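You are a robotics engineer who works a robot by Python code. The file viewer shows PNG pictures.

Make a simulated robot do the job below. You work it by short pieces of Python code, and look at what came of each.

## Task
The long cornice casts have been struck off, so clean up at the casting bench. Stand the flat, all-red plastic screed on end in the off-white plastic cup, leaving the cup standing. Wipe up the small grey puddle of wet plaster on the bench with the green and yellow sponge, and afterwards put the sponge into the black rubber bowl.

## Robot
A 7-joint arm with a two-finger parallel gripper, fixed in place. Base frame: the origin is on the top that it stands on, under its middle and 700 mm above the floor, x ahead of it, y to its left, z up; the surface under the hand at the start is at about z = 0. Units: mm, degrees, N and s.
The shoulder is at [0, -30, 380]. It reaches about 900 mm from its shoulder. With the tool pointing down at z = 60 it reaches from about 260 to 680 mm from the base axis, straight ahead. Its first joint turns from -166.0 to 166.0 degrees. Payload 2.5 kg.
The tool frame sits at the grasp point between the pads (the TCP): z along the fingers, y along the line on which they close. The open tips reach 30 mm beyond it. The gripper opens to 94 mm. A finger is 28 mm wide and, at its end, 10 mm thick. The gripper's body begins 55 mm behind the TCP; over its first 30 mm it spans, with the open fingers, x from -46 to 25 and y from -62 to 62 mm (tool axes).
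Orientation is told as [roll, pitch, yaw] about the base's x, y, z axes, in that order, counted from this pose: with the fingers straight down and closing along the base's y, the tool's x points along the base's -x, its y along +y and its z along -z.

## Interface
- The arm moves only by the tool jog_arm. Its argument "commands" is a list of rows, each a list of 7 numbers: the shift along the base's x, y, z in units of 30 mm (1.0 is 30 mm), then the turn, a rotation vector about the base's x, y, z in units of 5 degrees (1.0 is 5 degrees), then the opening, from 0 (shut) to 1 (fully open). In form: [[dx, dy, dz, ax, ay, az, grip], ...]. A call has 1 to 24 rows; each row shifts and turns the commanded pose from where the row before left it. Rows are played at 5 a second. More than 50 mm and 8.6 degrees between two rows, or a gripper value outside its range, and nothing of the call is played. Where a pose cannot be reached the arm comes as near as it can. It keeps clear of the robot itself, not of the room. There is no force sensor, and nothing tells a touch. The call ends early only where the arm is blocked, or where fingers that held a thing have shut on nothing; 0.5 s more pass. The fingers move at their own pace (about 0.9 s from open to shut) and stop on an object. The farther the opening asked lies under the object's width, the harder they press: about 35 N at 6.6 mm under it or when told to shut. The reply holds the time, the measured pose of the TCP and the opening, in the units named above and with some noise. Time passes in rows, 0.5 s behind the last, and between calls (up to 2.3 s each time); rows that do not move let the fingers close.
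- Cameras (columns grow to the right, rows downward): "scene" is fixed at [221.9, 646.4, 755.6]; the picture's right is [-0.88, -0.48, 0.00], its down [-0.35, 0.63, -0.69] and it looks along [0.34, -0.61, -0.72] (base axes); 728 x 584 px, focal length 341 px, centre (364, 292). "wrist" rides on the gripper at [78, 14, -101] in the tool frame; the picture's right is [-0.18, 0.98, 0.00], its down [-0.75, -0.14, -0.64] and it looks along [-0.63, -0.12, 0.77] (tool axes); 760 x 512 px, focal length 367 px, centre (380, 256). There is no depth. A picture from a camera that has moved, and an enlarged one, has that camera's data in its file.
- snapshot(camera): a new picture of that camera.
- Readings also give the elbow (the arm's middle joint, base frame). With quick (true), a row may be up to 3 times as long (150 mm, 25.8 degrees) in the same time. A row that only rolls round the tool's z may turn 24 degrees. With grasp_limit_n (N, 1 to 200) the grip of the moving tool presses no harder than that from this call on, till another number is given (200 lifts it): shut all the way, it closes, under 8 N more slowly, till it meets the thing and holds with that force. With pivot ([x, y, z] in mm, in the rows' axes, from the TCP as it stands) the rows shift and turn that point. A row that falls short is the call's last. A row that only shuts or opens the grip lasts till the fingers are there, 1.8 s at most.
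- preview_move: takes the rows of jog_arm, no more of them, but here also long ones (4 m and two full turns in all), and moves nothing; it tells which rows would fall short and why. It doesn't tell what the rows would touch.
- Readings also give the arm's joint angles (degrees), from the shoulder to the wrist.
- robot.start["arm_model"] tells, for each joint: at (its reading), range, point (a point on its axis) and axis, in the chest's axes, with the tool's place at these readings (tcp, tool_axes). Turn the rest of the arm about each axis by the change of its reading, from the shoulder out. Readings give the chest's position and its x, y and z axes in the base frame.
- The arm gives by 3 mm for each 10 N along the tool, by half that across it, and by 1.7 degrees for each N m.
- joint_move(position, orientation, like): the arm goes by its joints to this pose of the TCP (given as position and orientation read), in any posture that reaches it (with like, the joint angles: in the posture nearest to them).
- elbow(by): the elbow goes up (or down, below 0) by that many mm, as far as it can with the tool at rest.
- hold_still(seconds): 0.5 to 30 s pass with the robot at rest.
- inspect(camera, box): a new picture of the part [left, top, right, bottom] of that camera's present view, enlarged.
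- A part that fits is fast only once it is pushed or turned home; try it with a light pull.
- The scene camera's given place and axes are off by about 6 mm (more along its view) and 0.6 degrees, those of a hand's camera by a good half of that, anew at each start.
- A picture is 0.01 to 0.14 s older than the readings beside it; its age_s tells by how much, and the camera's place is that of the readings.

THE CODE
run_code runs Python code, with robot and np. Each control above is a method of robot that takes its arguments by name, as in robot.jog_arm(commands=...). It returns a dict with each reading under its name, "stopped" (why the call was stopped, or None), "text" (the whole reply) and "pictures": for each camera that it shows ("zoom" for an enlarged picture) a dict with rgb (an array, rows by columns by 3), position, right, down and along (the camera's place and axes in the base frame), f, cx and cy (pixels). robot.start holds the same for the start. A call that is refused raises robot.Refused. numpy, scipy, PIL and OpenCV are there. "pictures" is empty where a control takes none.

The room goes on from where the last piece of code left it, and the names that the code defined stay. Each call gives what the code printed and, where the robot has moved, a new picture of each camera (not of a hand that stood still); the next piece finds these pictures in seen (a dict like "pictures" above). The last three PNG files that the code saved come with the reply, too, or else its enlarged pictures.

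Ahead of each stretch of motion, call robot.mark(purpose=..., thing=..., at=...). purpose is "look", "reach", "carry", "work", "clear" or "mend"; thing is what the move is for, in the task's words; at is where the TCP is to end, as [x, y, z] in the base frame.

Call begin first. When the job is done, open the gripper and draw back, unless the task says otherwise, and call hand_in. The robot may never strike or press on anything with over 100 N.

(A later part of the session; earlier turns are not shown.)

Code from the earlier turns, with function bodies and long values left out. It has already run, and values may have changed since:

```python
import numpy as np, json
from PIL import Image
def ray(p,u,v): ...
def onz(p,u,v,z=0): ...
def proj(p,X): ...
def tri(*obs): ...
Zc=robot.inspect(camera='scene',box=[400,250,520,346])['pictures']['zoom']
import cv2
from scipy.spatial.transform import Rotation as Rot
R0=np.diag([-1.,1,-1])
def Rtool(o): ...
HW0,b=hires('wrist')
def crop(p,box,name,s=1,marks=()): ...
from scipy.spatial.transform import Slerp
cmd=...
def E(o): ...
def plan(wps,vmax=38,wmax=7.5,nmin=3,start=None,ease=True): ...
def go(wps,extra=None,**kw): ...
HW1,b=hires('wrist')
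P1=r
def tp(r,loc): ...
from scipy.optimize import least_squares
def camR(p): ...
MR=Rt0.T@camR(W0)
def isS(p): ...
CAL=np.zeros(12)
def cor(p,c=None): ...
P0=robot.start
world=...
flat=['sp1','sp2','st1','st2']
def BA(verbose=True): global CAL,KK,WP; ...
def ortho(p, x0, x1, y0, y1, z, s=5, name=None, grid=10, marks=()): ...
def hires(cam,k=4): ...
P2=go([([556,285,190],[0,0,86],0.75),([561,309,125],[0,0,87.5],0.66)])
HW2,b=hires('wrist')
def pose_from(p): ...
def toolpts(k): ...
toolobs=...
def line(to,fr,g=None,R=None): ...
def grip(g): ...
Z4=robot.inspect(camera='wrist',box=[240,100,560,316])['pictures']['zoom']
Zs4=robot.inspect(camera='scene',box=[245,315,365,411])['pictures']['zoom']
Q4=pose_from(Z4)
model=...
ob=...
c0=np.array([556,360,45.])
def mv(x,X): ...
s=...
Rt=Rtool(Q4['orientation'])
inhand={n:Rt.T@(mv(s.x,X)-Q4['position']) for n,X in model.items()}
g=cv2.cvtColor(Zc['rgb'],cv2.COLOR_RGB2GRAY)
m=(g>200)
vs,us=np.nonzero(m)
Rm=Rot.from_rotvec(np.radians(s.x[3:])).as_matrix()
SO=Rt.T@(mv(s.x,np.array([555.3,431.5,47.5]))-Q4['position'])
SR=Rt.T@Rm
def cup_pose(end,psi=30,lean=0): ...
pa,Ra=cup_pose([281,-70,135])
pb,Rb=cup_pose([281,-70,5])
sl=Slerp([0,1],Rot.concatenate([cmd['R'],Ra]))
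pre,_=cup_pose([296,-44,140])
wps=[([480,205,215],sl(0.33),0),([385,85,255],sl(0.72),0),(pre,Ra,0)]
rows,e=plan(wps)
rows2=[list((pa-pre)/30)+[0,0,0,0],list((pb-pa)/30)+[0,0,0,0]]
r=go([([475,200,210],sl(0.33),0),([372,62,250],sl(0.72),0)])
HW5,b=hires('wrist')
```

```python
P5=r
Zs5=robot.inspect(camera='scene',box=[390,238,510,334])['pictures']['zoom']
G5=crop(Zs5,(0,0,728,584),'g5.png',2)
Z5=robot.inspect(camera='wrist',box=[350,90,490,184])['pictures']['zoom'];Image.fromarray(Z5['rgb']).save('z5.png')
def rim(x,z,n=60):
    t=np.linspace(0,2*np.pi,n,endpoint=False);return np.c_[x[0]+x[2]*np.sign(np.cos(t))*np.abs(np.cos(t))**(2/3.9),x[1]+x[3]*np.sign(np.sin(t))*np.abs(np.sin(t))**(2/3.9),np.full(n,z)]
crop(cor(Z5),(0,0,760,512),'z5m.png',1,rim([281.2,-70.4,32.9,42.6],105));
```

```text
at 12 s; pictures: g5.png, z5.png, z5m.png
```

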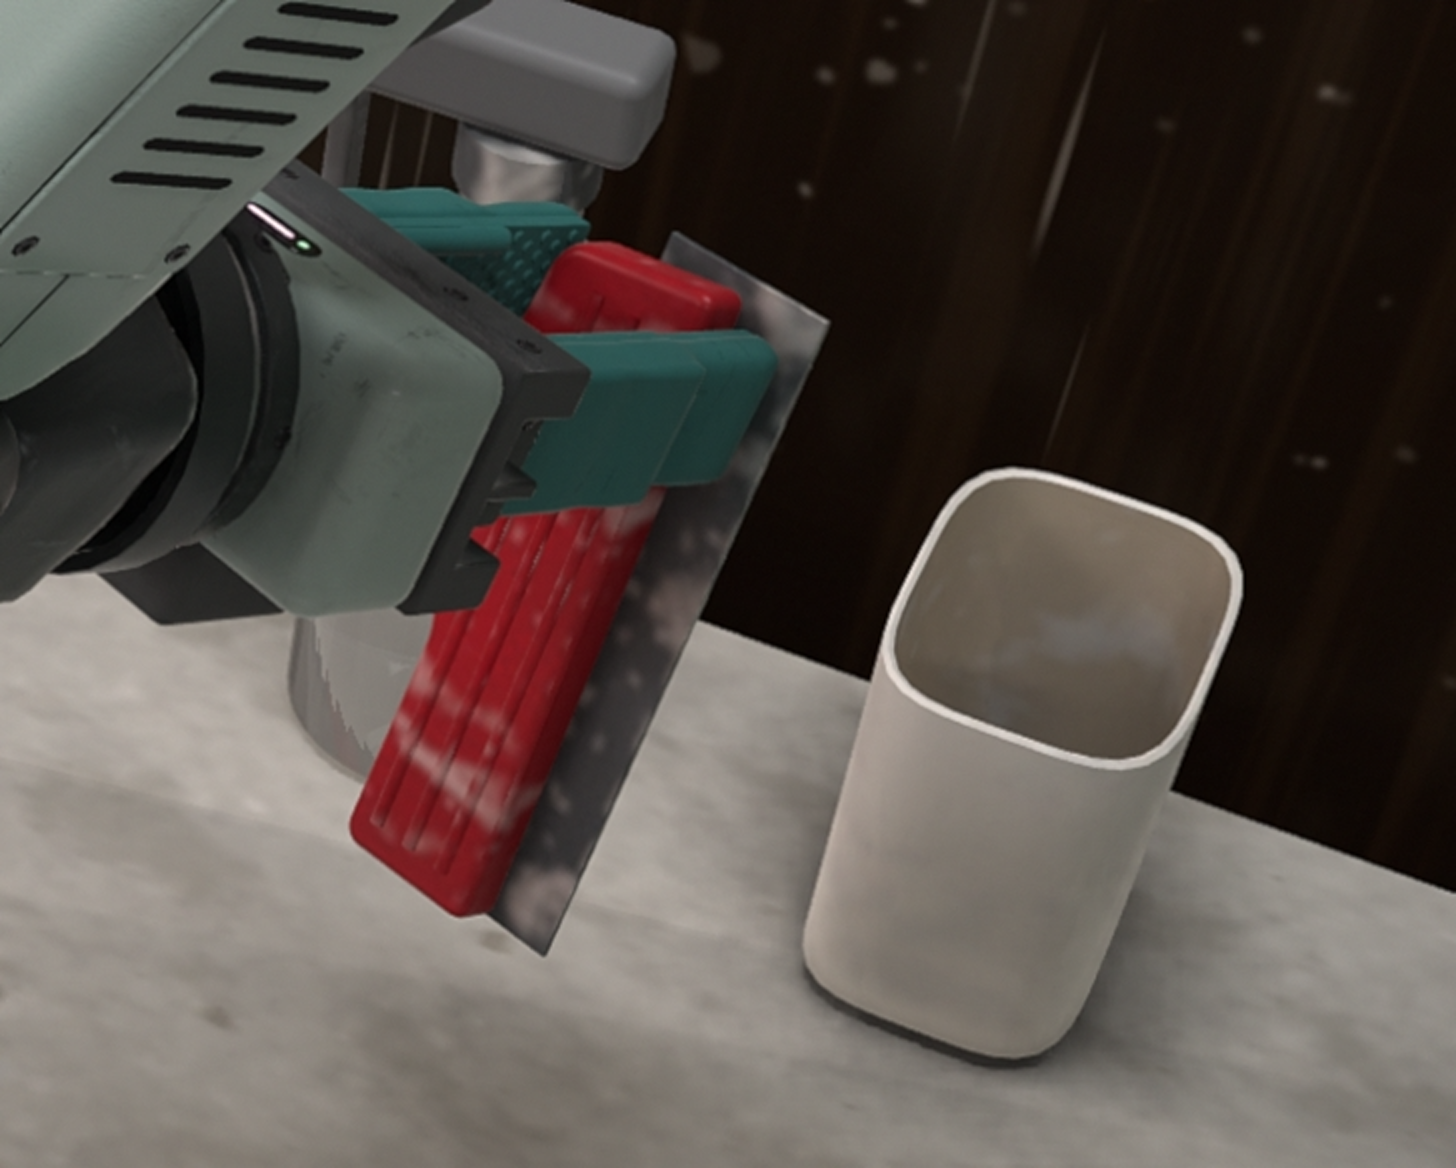

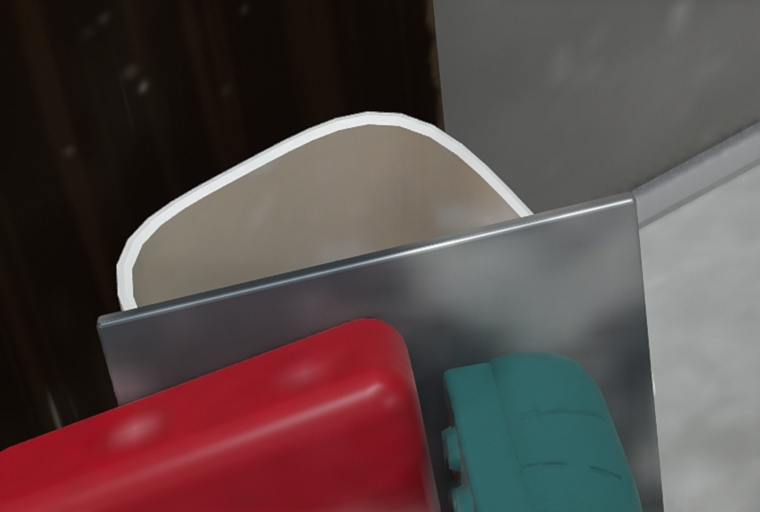

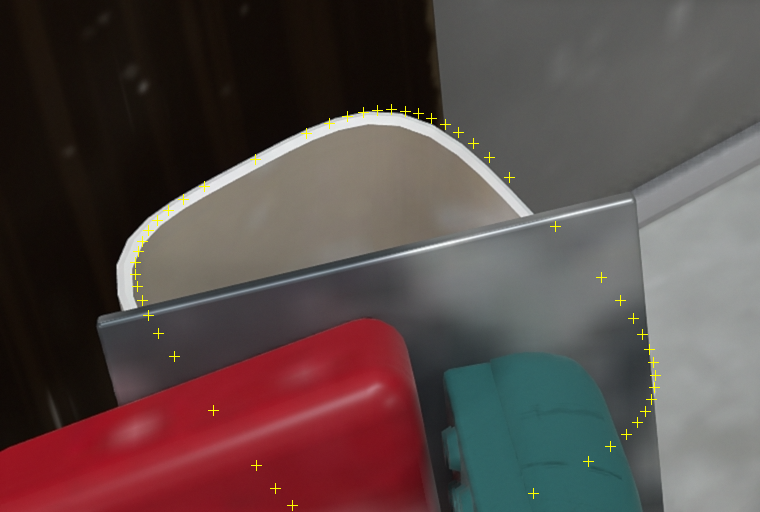

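```python
# poses: reading, and the wrist picture that belongs to it
poses=[(P0,HW0),(P1,HW1),(P2,HW2),({'position':[553.7,301.2,131.3],'orientation':[0,-0.15,87.45]},Z4),(P5,HW5)]
def pidx(p): return int(np.argmin([np.linalg.norm(np.array(w['position'])-p['position']) for _,w in poses]))
def ridx(r): return int(np.argmin([np.linalg.norm(np.array(q['position'])-r['position']) for q,_ in poses]))
toolobs2=toolobs+[('t1',G5,P5,528,346),('t2',G5,P5,455,295),('t3',G5,P5,286,174)]
hob=[(n,p,3,u,v) for n,p,u,v in ob]+[('pl1',G5,4,830,322),('pl2',G5,4,676,232),('pl3',G5,4,546,956),('rib1f',G5,4,600,295),('rib1n',G5,4,379,822),('rib2n',G5,4,411,847),('pl1',Z5,4,635,196),('pl2',Z5,4,98,321)]
rimS=np.c_[us+.5,vs+.5][::30]
g5=cv2.cvtColor(Z5['rgb'],cv2.COLOR_RGB2GRAY);v5,u5=np.nonzero(g5>205);k5=(v5<310-(u5-100)*0.232)&(u5<530);rimW=np.c_[u5+.5,v5+.5][k5][::250];print(len(rimS),len(rimW))
def BA2(sig=1.0):
    global SC,MM,DP,WP,CUP,HX
    names=list(world);X0=np.array([WP[n] if n in WP else tri(*world[n])[0] for n in names]);N=len(poses)
    def unpack(x):
        return x[:6],x[6:12],x[12:21],x[21:21+6*N].reshape(N,6),x[21+6*N:27+6*N],x[27+6*N:32+6*N],x[32+6*N:].reshape(-1,3)
    def res(x,show=False):
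        sc,mm,k,dp,hx,cup,X=unpack(x)
        T=[(np.array(r['position'])+d[:3],Rot.from_rotvec(np.radians(d[3:])).as_matrix()@Rtool(r['orientation'])) for (r,_),d in zip(poses,dp)]
        def cam(p):
            if isS(p): return cor(p,np.r_[sc,np.zeros(6)])
            t,R=T[pidx(p)];q=dict(p);q['position']=t+R@mm[:3];q['right'],q['down'],q['along']=(R@MR@Rot.from_rotvec(np.radians(mm[3:])).as_matrix()).T;return q
        out=list(sc/[6,6,9,.6,.6,.6])+list((mm[:3]-[78,14,-101])/3.5)+list(mm[3:]/.4)+list((dp/[sig,sig,sig,.1,.1,.1]).ravel())+[(k[0]-13.7)/.3,(k[1]-30)/.5]
        tpn=toolpts(k)
        def add(n,p,Xw,u,v,s):
            e=(proj(cam(p),Xw)-[u,v])/(p['f']/350*s);out.extend(e)
            if show and np.abs(e).max()>2:print(n,e)
        for n,p,r,u,v in toolobs2:
            t,R=T[ridx(r)];add(n,p,t+R@tpn[n],u,v,0.3 if isS(p) else 0.8)
        for n,p,i,u,v in hob:
            t,R=T[i];add(n,p,t+R@(Rot.from_rotvec(np.radians(hx[3:])).apply(inhand[n])+hx[:3]),u,v,0.3 if isS(p) else 1)
        for n,Xi in zip(names,X):
            for p,u,v in world[n]: add(n,p,Xi,u,v,0.3 if isS(p) else 0.6)
            if n in flat: out.append(Xi[2]/2)
        for p,pts in ((Zc,rimS),(Z5,rimW)):
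            q=cam(p);d=np.array([onz(q,u,v,cup[4])[:2] for u,v in pts])-cup[:2]
            out.extend(((np.abs(d[:,0]/cup[2])**3.9+np.abs(d[:,1]/cup[3])**3.9)**(1/3.9)-1)*38/1.0)
        return np.array(out)
    s=least_squares(res,np.r_[CAL[:6],78,14,-101,0,0,0,KK,np.zeros(6*N+6),281,-70,33,42.6,105,X0.ravel()],loss='soft_l1',max_nfev=15)
    SC,MM,k,DP,HX,CUP,X=unpack(s.x);WP=dict(zip(names,X))
    print('rms',np.sqrt(np.mean(res(s.x,True)**2)),'sc',SC.round(2).tolist(),'mount',MM.round(2).tolist());print(DP,'hx',HX,'cup',CUP);print({n:WP[n] for n in ('sp1','sp2','st1','pl1','pl3')})
BA2()
```

```text
29 21
dot [-5.3 -3.4]
rms 0.5934846117215041 sc [2.03, -3.14, -2.46, 0.42, -0.86, -0.17] mount [78.51, 12.05, -102.45, -0.32, -0.0, 0.05]
[[ 0.1  0.5 -0.7  0.   0.   0. ]
 [ 0.2  0.4  0.3  0.  -0.  -0. ]
 [ 1.4 -0.2  1.5  0.  -0.  -0. ]
 [ 0.8  0.3  0.5 -0.   0.   0. ]
 [ 0.8  0.5  0.2  0.   0.  -0. ]] hx [ 0.8 -0.9 -1.4 -0.7  0.1  0.6] cup [281.2 -71.3  32.9  42.8 104.8]
{'sp1': array([437. , 197. ,  -0.1]), 'sp2': array([415.2, 208.1,  -0.8]), 'st1': array([1057.3,   90.4,    0.6]), 'pl1': array([525.1, 291.7,  40.5]), 'pl3': array([524.9, 430.9,  41.6])}
at 12 s; pictures: none, as the robot has not moved
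```

```python
CAL=np.r_[SC,CAL[6:]]
_cor0=cor
def wcam(p,r):
    t=np.array(r['position'])+[.6,.3,.4];R=Rtool(r['orientation']);q=dict(p);q['position']=t+R@MM[:3];q['right'],q['down'],q['along']=(R@MR@Rot.from_rotvec(np.radians(MM[3:])).as_matrix()).T;q['done']=True;return q
def cor(p,c=None):
    if p.get('done'): return p
    q=_cor0(p,c)
    return q
Hr=Rot.from_rotvec(np.radians(HX[3:]))
inhand2={n:Hr.apply(v)+HX[:3] for n,v in inhand.items()};SO=Hr.apply(SO)+HX[:3];SR=Hr.as_matrix()@SR
pa,Ra=cup_pose([280.5,-72,122],33);print(pa)
mid=(cmd['p']+pa)/2;mid[2]=256
P6=go([(mid,Slerp([0,1],Rot.concatenate([cmd['R'],Ra]))(0.55),0),(pa,Ra,0)],vmax=30)
Zs6=robot.inspect(camera='scene',box=[415,212,555,324])['pictures']['zoom']
G6=crop(Zs6,(0,0,728,584),'g6.png',2)
crop(cor(Zs6),(0,0,728,584),'g6.png',2,[tp(P6,v) for v in inhand2.values()]);
for n in ('pl3','pl4','endT1','endT2','bulgeT','bulgeB','pl1'): print(n,tp(P6,inhand2[n]))
```

```text
[299.5 -55.1 240.7]
7 rows
t: 13.6
position: [300.3, -54.8, 239.7]
orientation: [-87.7, 86.9, -32.1]
opening: 38.9
joint angles: [-28.4, 58.0, -11.5, 109.1, -33.0, 95.8, -12.3]
elbow: [290.0, 121.9, 543.5]
joints allow a turn about the tool's z of: [260.0, -180.0]
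chest position: [-0.4, -0.3, 380.2]
chest axes: [[1.0, 0.0, 0.0], [0.0, 1.0, 0.0], [0.0, 0.0, 1.0]]
pl3 [253.2 -60.1 120.9]
pl4 [284.7 -81.3 120.9]
endT1 [272.7 -58.5 121.5]
endT2 [299.9 -76.3 121.4]
bulgeT [309.4 -82.8 198.4]
bulgeB [302.6 -93.2 198.4]
pl1 [252.8 -61.3 260.4]
at 14 s; pictures: scene, wrist, g6.png
```

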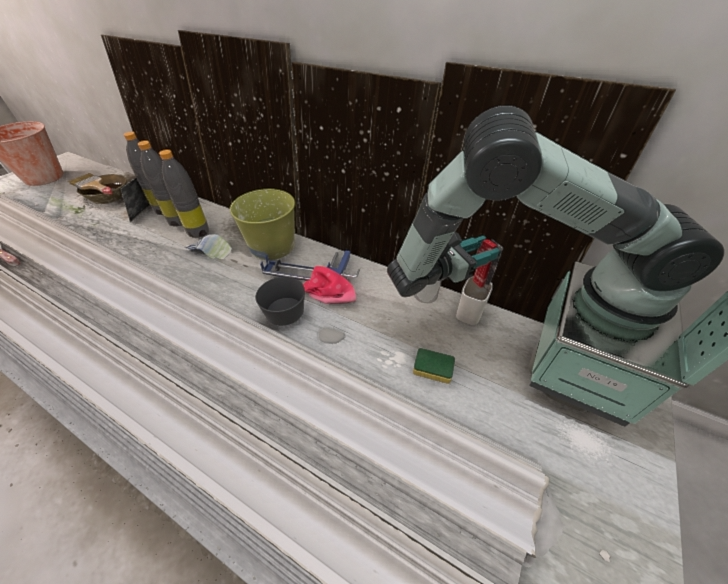

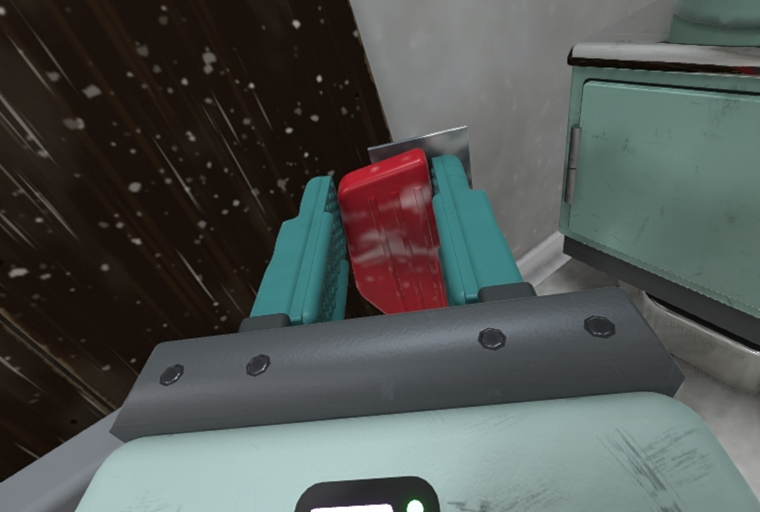

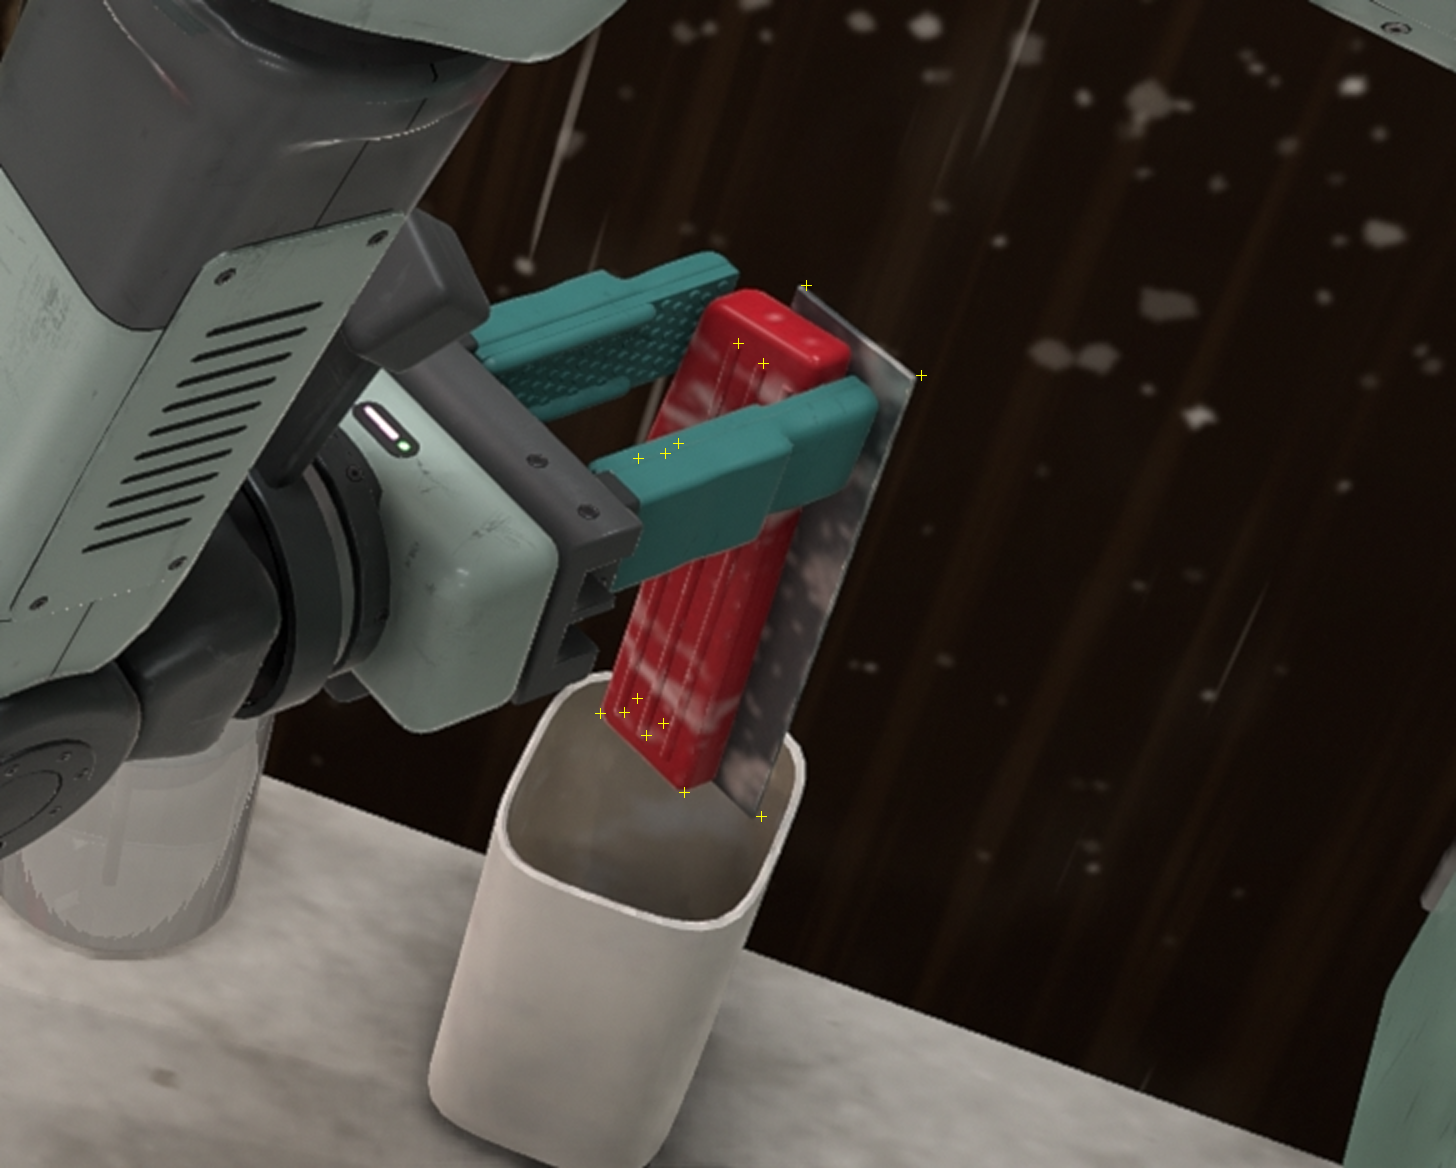

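```python
pb,Rb=cup_pose([280.2,-71.5,6.5],33)
P7=robot.jog_arm(commands=line(pb,[8,16,20,20,18,14,9,5,3,2]));print(P7['text']);print(pb)
Zs7=robot.inspect(camera='scene',box=[410,236,530,332])['pictures']['zoom']
G7=crop(cor(Zs7),(0,0,728,584),'g7.png',2,[tp(P7,inhand2[n]) for n in ('pl1','pl2')]+list(rim(CUP,CUP[4],24)));
Z7=robot.inspect(camera='wrist',box=[350,90,490,184])['pictures']['zoom'];Image.fromarray(Z7['rgb']).save('z7.png')
```

```text
t: 15.9
position: [298.0, -54.6, 123.1]
orientation: [-87.2, 86.8, -31.7]
opening: 38.9
joint angles: [-27.2, 75.2, -9.5, 98.5, -30.5, 90.7, -8.2]
elbow: [326.8, 130.0, 437.9]
joints allow a turn about the tool's z of: [240.0, -190.0]
chest position: [-0.4, -0.3, 380.2]
chest axes: [[1.0, 0.0, 0.0], [0.0, 1.0, 0.0], [0.0, 0.0, 1.0]]
[299.2 -54.6 125.2]
at 16 s; pictures: scene, wrist, g7.png, z7.png
```

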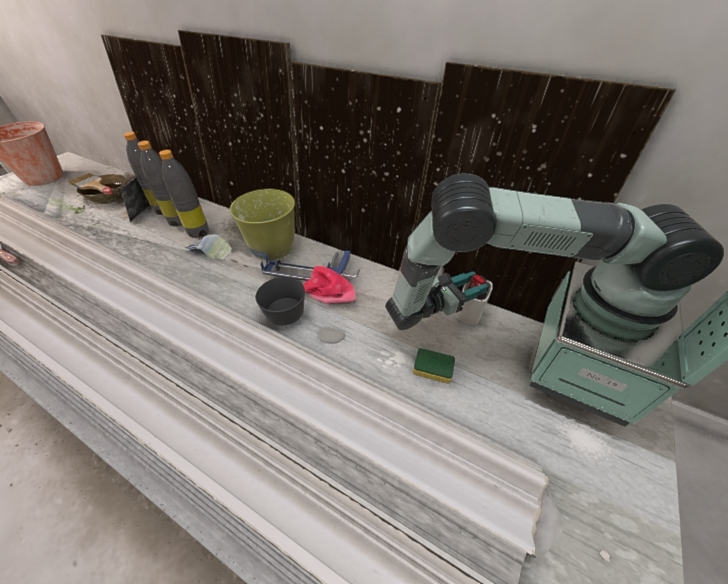

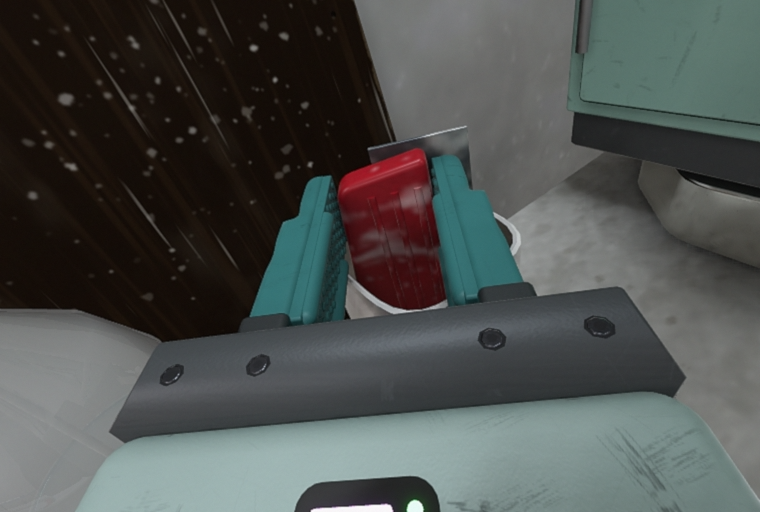

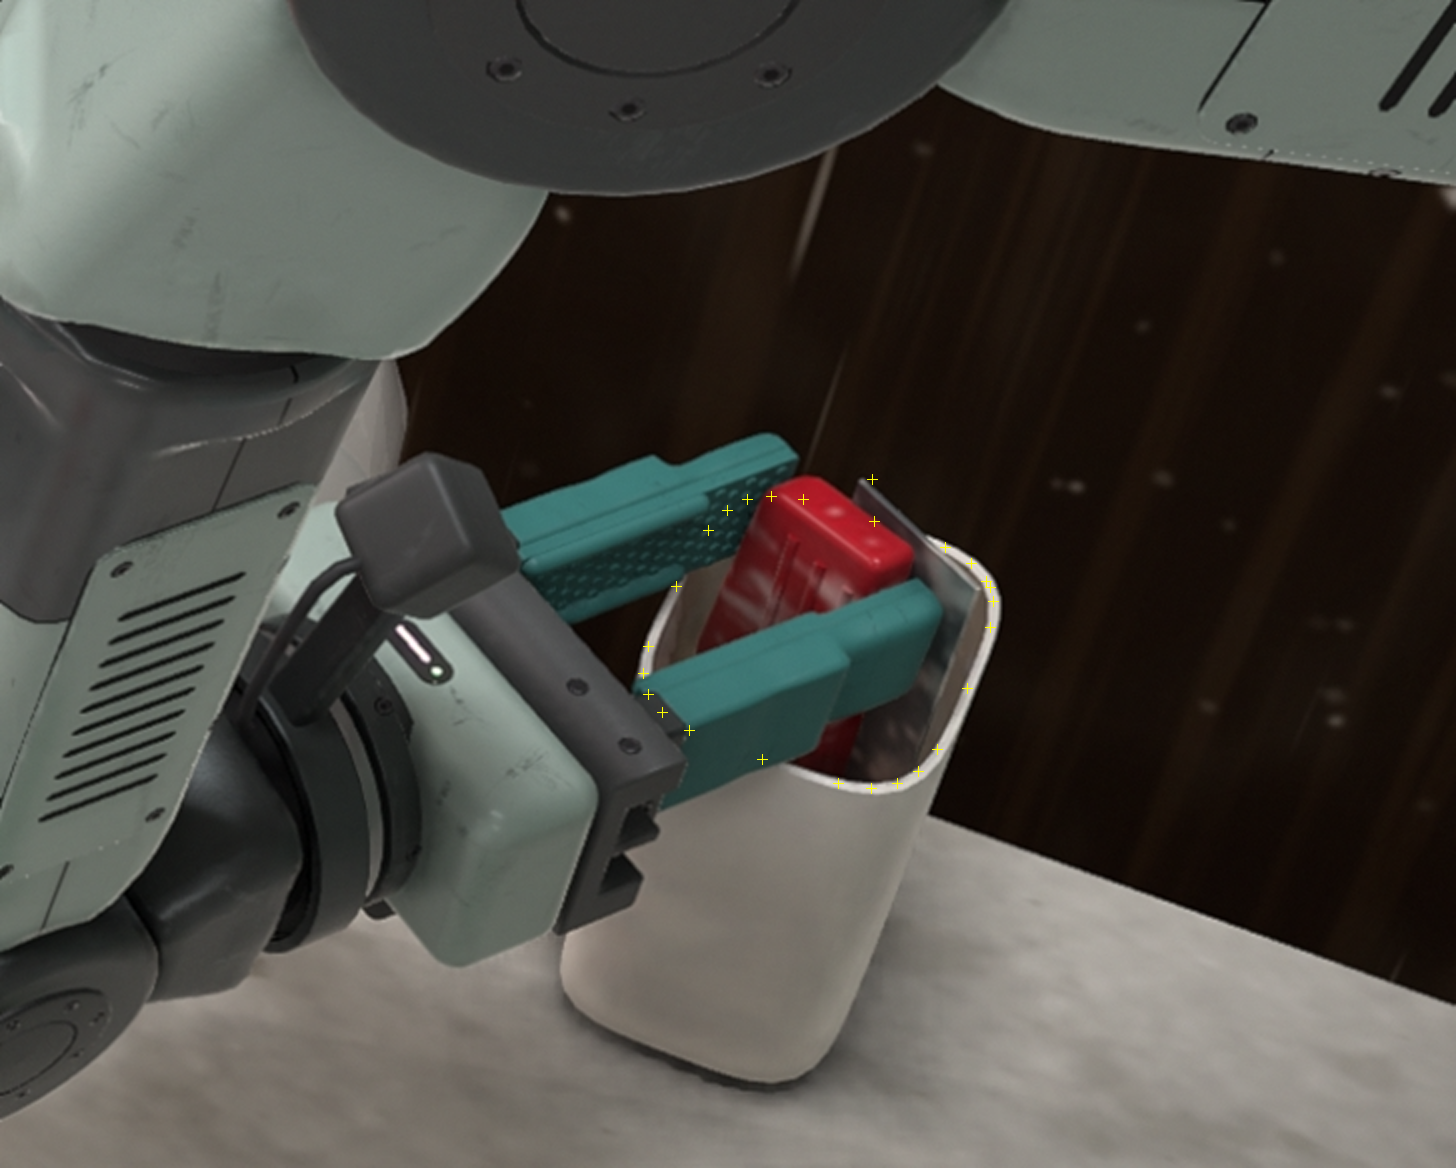

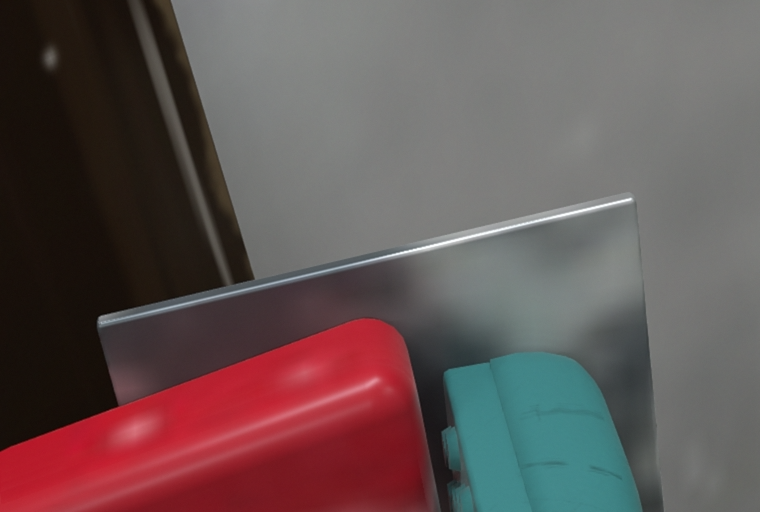

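```python
Zb=robot.inspect(camera='scene',box=[235,265,355,361])['pictures']['zoom'];Bb=crop(Zb,(0,0,728,584),'b.png',2)
Zp=robot.inspect(camera='scene',box=[385,330,485,410])['pictures']['zoom']
Image.fromarray(np.hstack([ortho(Zp,230,380,90,220,z) for z in (0,28)])).save('o2.png')
Image.fromarray(np.vstack([np.hstack([ortho(p,660,860,90,290,z,3) for z in (0,75,85)]) for p in (Zb,wcam(HW0,P0),wcam(HW1,P1))])).save('o3.png')
```

```text
at 16 s; pictures: b.png, o2.png, o3.png
```

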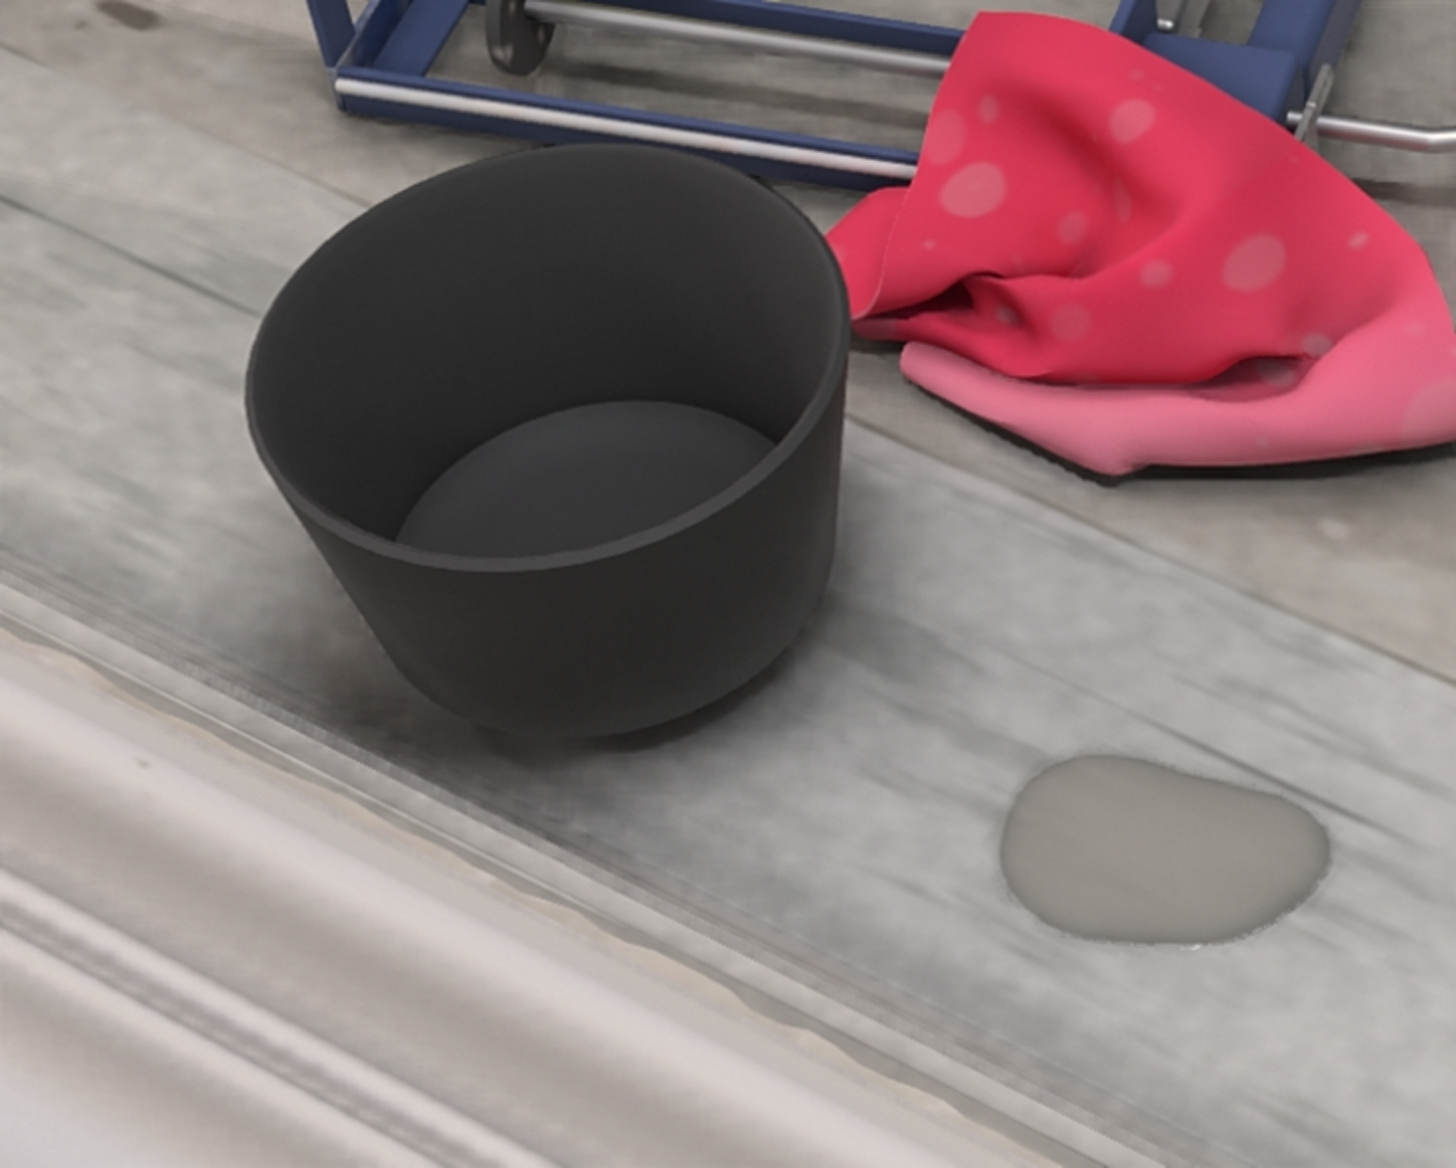

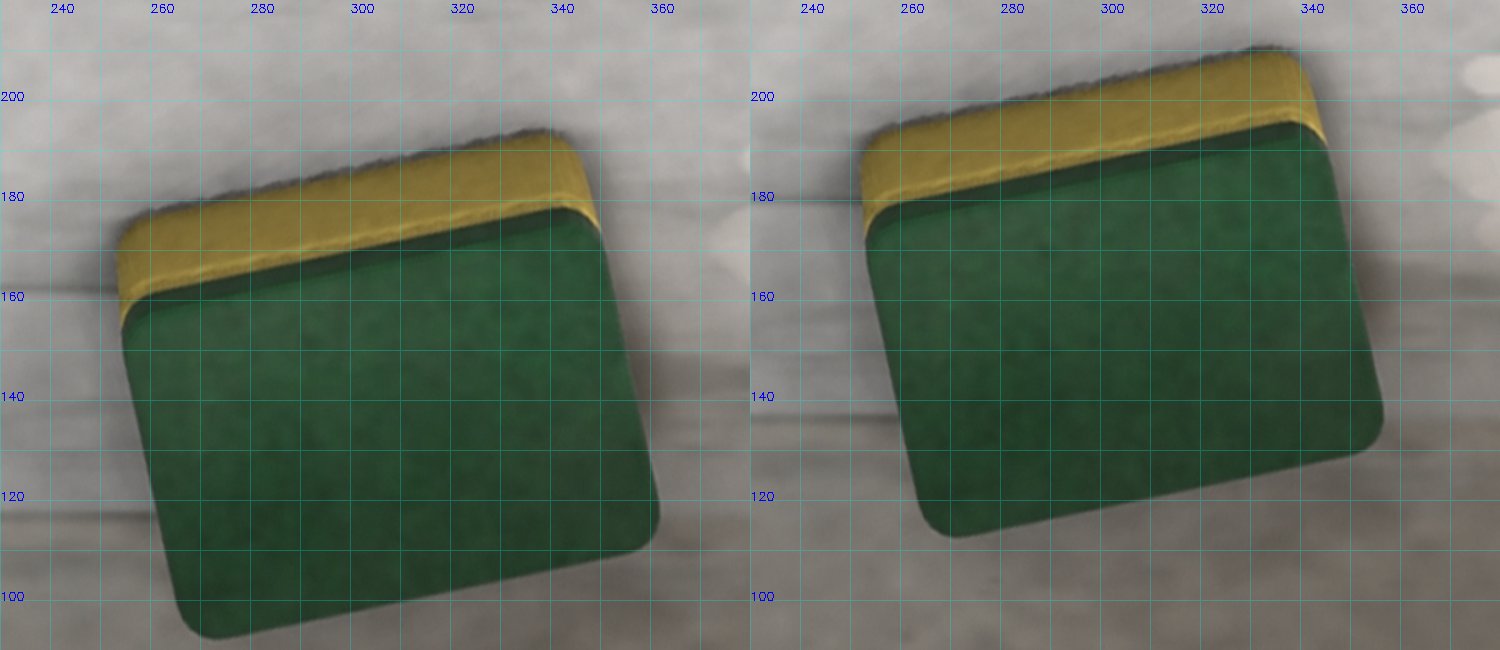

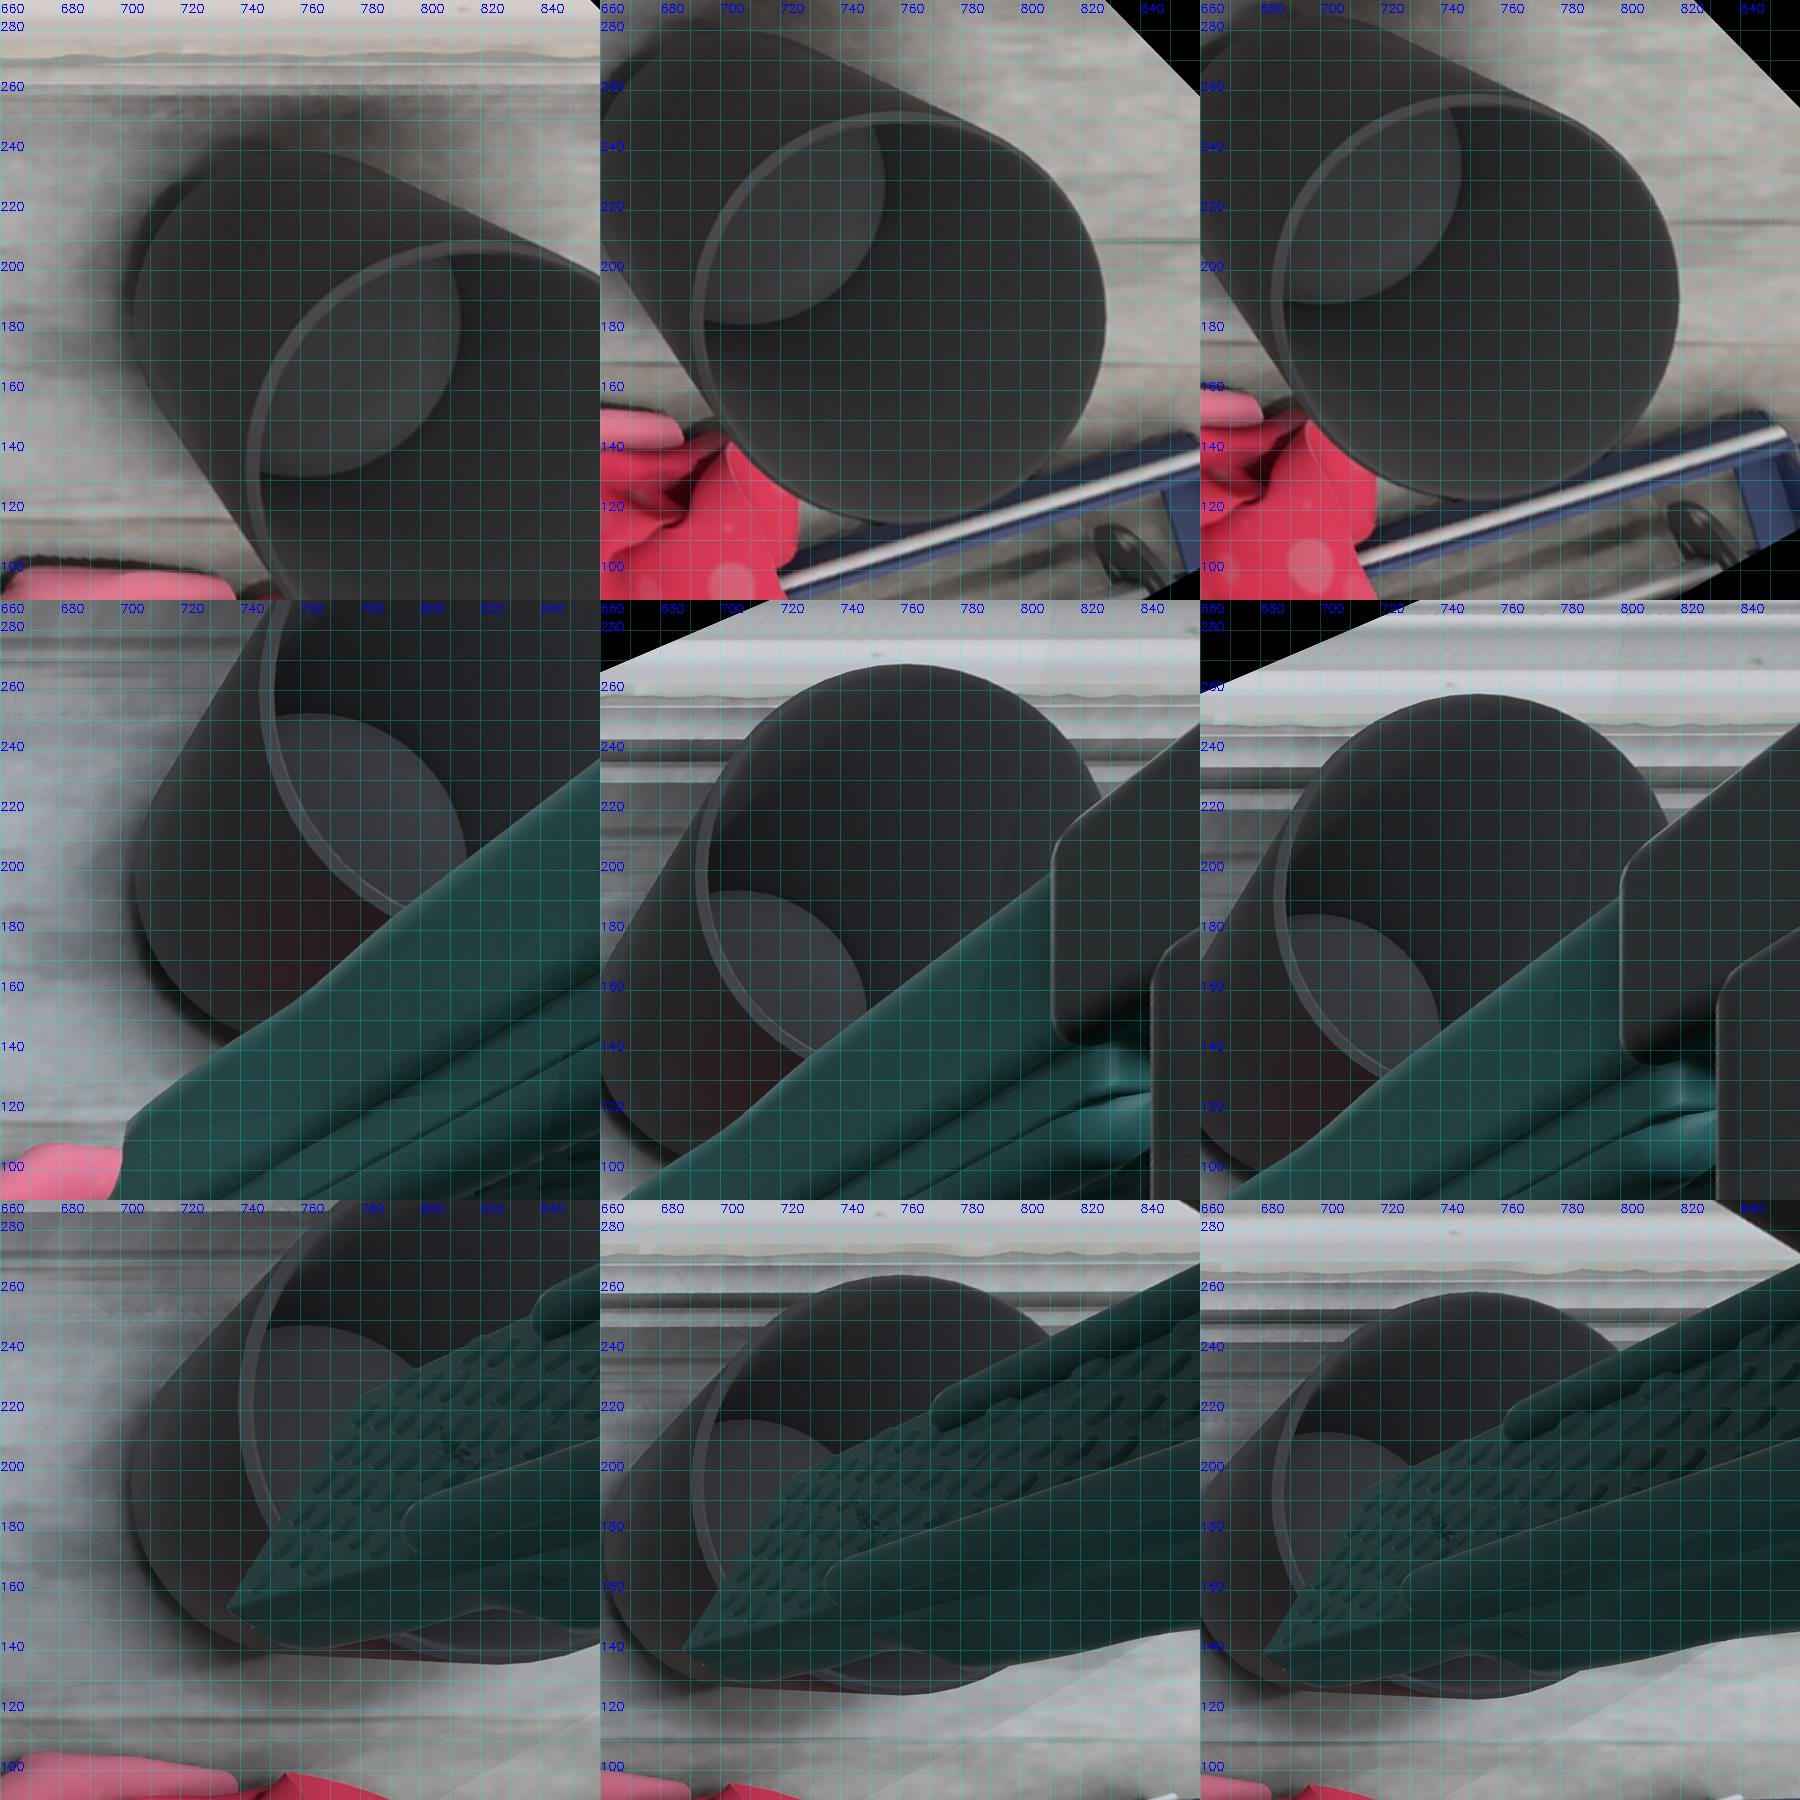

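```python
tz=(cmd['R'].as_matrix()@R0)[:,2]
out=cmd['p']-tz*74+[0,0,9]
robot.mark(purpose='clear',thing='flat, all-red plastic screed',at=[float(x) for x in out])
rows=line(cmd['p']+[0,0,-0.8],[1])+grip(0.62)+[[0,0,0,0,0,0,0.62]]+line(out,[6,12,18,22,16],g=0.75)
r=robot.jog_arm(commands=rows);print(r['text']);P8=r
Zs8=robot.inspect(camera='scene',box=[410,236,530,332])['pictures']['zoom']
G8=crop(cor(Zs8),(0,0,728,584),'g8.png',1.5,list(rim(CUP,CUP[4],12)));
Z8=robot.inspect(camera='wrist',box=[200,50,600,320])['pictures']['zoom'];Image.fromarray(Z8['rgb']).save('z8.png')
```

```text
t: 18.1
position: [341.1, 8.4, 131.8]
orientation: [-90.9, 87.0, -35.2]
opening: 71.0
joint angles: [-29.9, 77.1, -7.6, 84.9, -28.0, 102.7, -12.2]
elbow: [319.4, 148.0, 425.1]
joints allow a turn about the tool's z of: [240.0, -170.0]
chest position: [-0.4, -0.3, 380.2]
chest axes: [[1.0, 0.0, 0.0], [0.0, 1.0, 0.0], [0.0, 0.0, 1.0]]
at 18 s; pictures: scene, wrist, g8.png, z8.png
```

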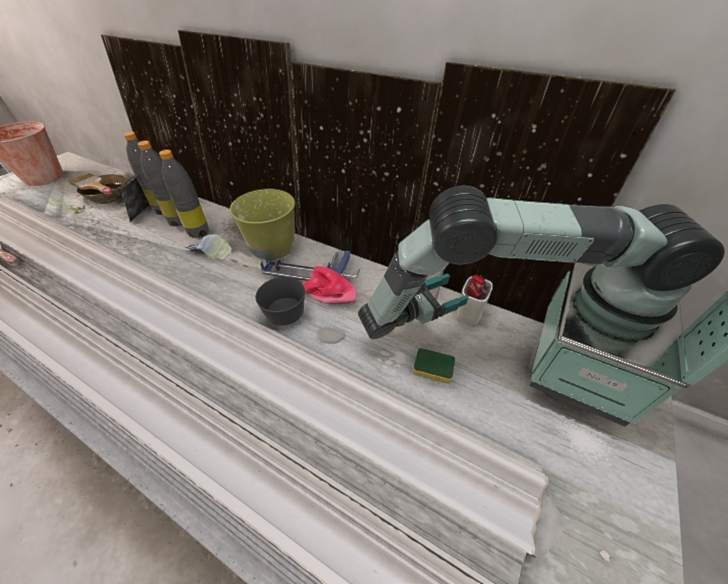

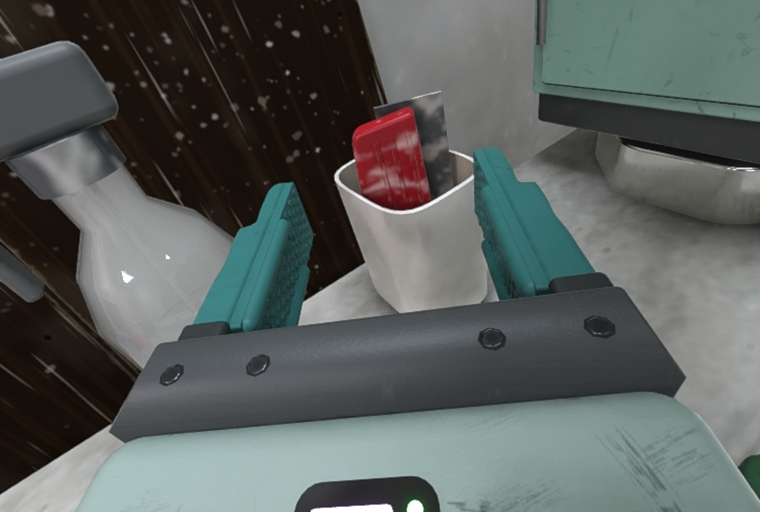

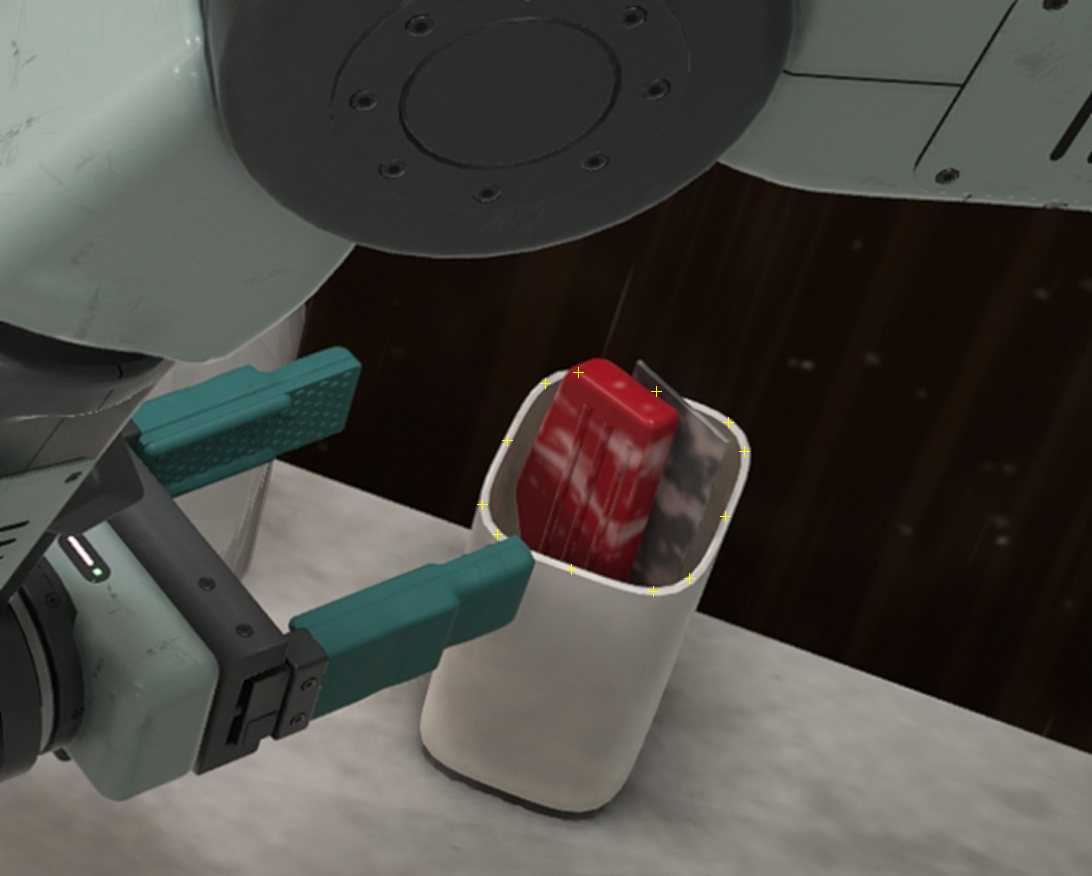

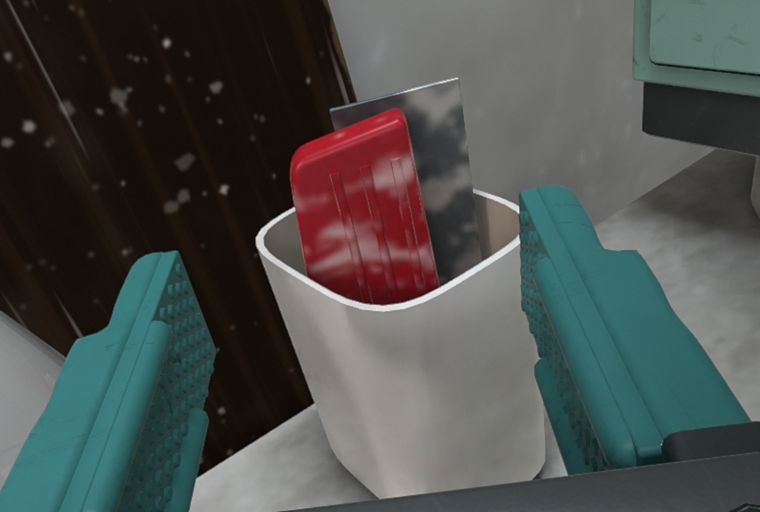

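```python
Rs_=E([0,-15,11.7]);sl=Slerp([0,1],Rot.concatenate([cmd['R'],Rs_]))
print(np.degrees((Rs_*cmd['R'].inv()).magnitude()))
wps=[([345,62,148],sl(0.25),0.85),([315,125,150],sl(0.7),1.0),([290,150,108],Rs_,1.0)]
rows,e=plan(wps,wmax=8.2);print(len(rows))
body=np.array([[x,y,z] for x in(-14,14) for y in(-60,60) for z in (30,0)]+[[x,y,z] for x in(-46,25) for y in(-70,70) for z in (-55,-110)]+[[110,14,-110],[90,14,-80]]+[[x,y,-205] for x in(-50,50) for y in(-50,50)],float)
p=cmd['p'].copy();R=cmd['R'];mb=mc=mx=mz=1e9
for w in rows:
    p=p+np.array(w[:3])*30;R=Rot.from_rotvec(np.radians(np.array(w[3:6])*5))*R;B=p+body@(R.as_matrix()@R0).T
    mb=min(mb,(np.linalg.norm(B[:,:2]-[420,-78],axis=1)-38).min());mc=min(mc,(np.linalg.norm(B[:,:2]-[281,-71],axis=1)-46).min());mx=min(mx,B[:,0].min());mz=min(mz,B[:,2].min())
print('bottle',mb,'cup',mc,'min x',mx,'min z',mz)
pv=robot.preview_move(commands=rows)['text'];print(pv)
if 'every row' in pv and mb>15 and mc>5 and mx>140:
    robot.mark(purpose='reach',thing='green and yellow sponge',at=[299,152,42])
    P9=go(wps,wmax=8.2)
    Z9=robot.inspect(camera='wrist',box=[190,0,640,303])['pictures']['zoom'];Image.fromarray(Z9['rgb']).save('z9.png')
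    Image.fromarray(np.hstack([ortho(wcam(Z9,P9),230,380,90,220,29),ortho(Zp,230,380,90,220,29)])).save('o2.png')
```

```text
110.21441098869208
16
bottle 17.36978504148476 cup 48.19580187915979 min x 155.23818518655565 min z 75.39875857989261
every row is in reach
16 rows
t: 21.8
position: [290.3, 150.8, 107.4]
orientation: [0.1, -15.2, 11.5]
opening: 91.9
joint angles: [-45.8, 41.9, -11.3, 141.2, -2.9, -16.2, 29.7]
elbow: [195.0, 155.9, 627.9]
joints allow a turn about the tool's z of: [260.0, -300.0]
chest position: [-0.4, -0.3, 380.2]
chest axes: [[1.0, 0.0, 0.0], [0.0, 1.0, 0.0], [0.0, 0.0, 1.0]]
at 22 s; pictures: scene, wrist, z9.png, o2.png
```

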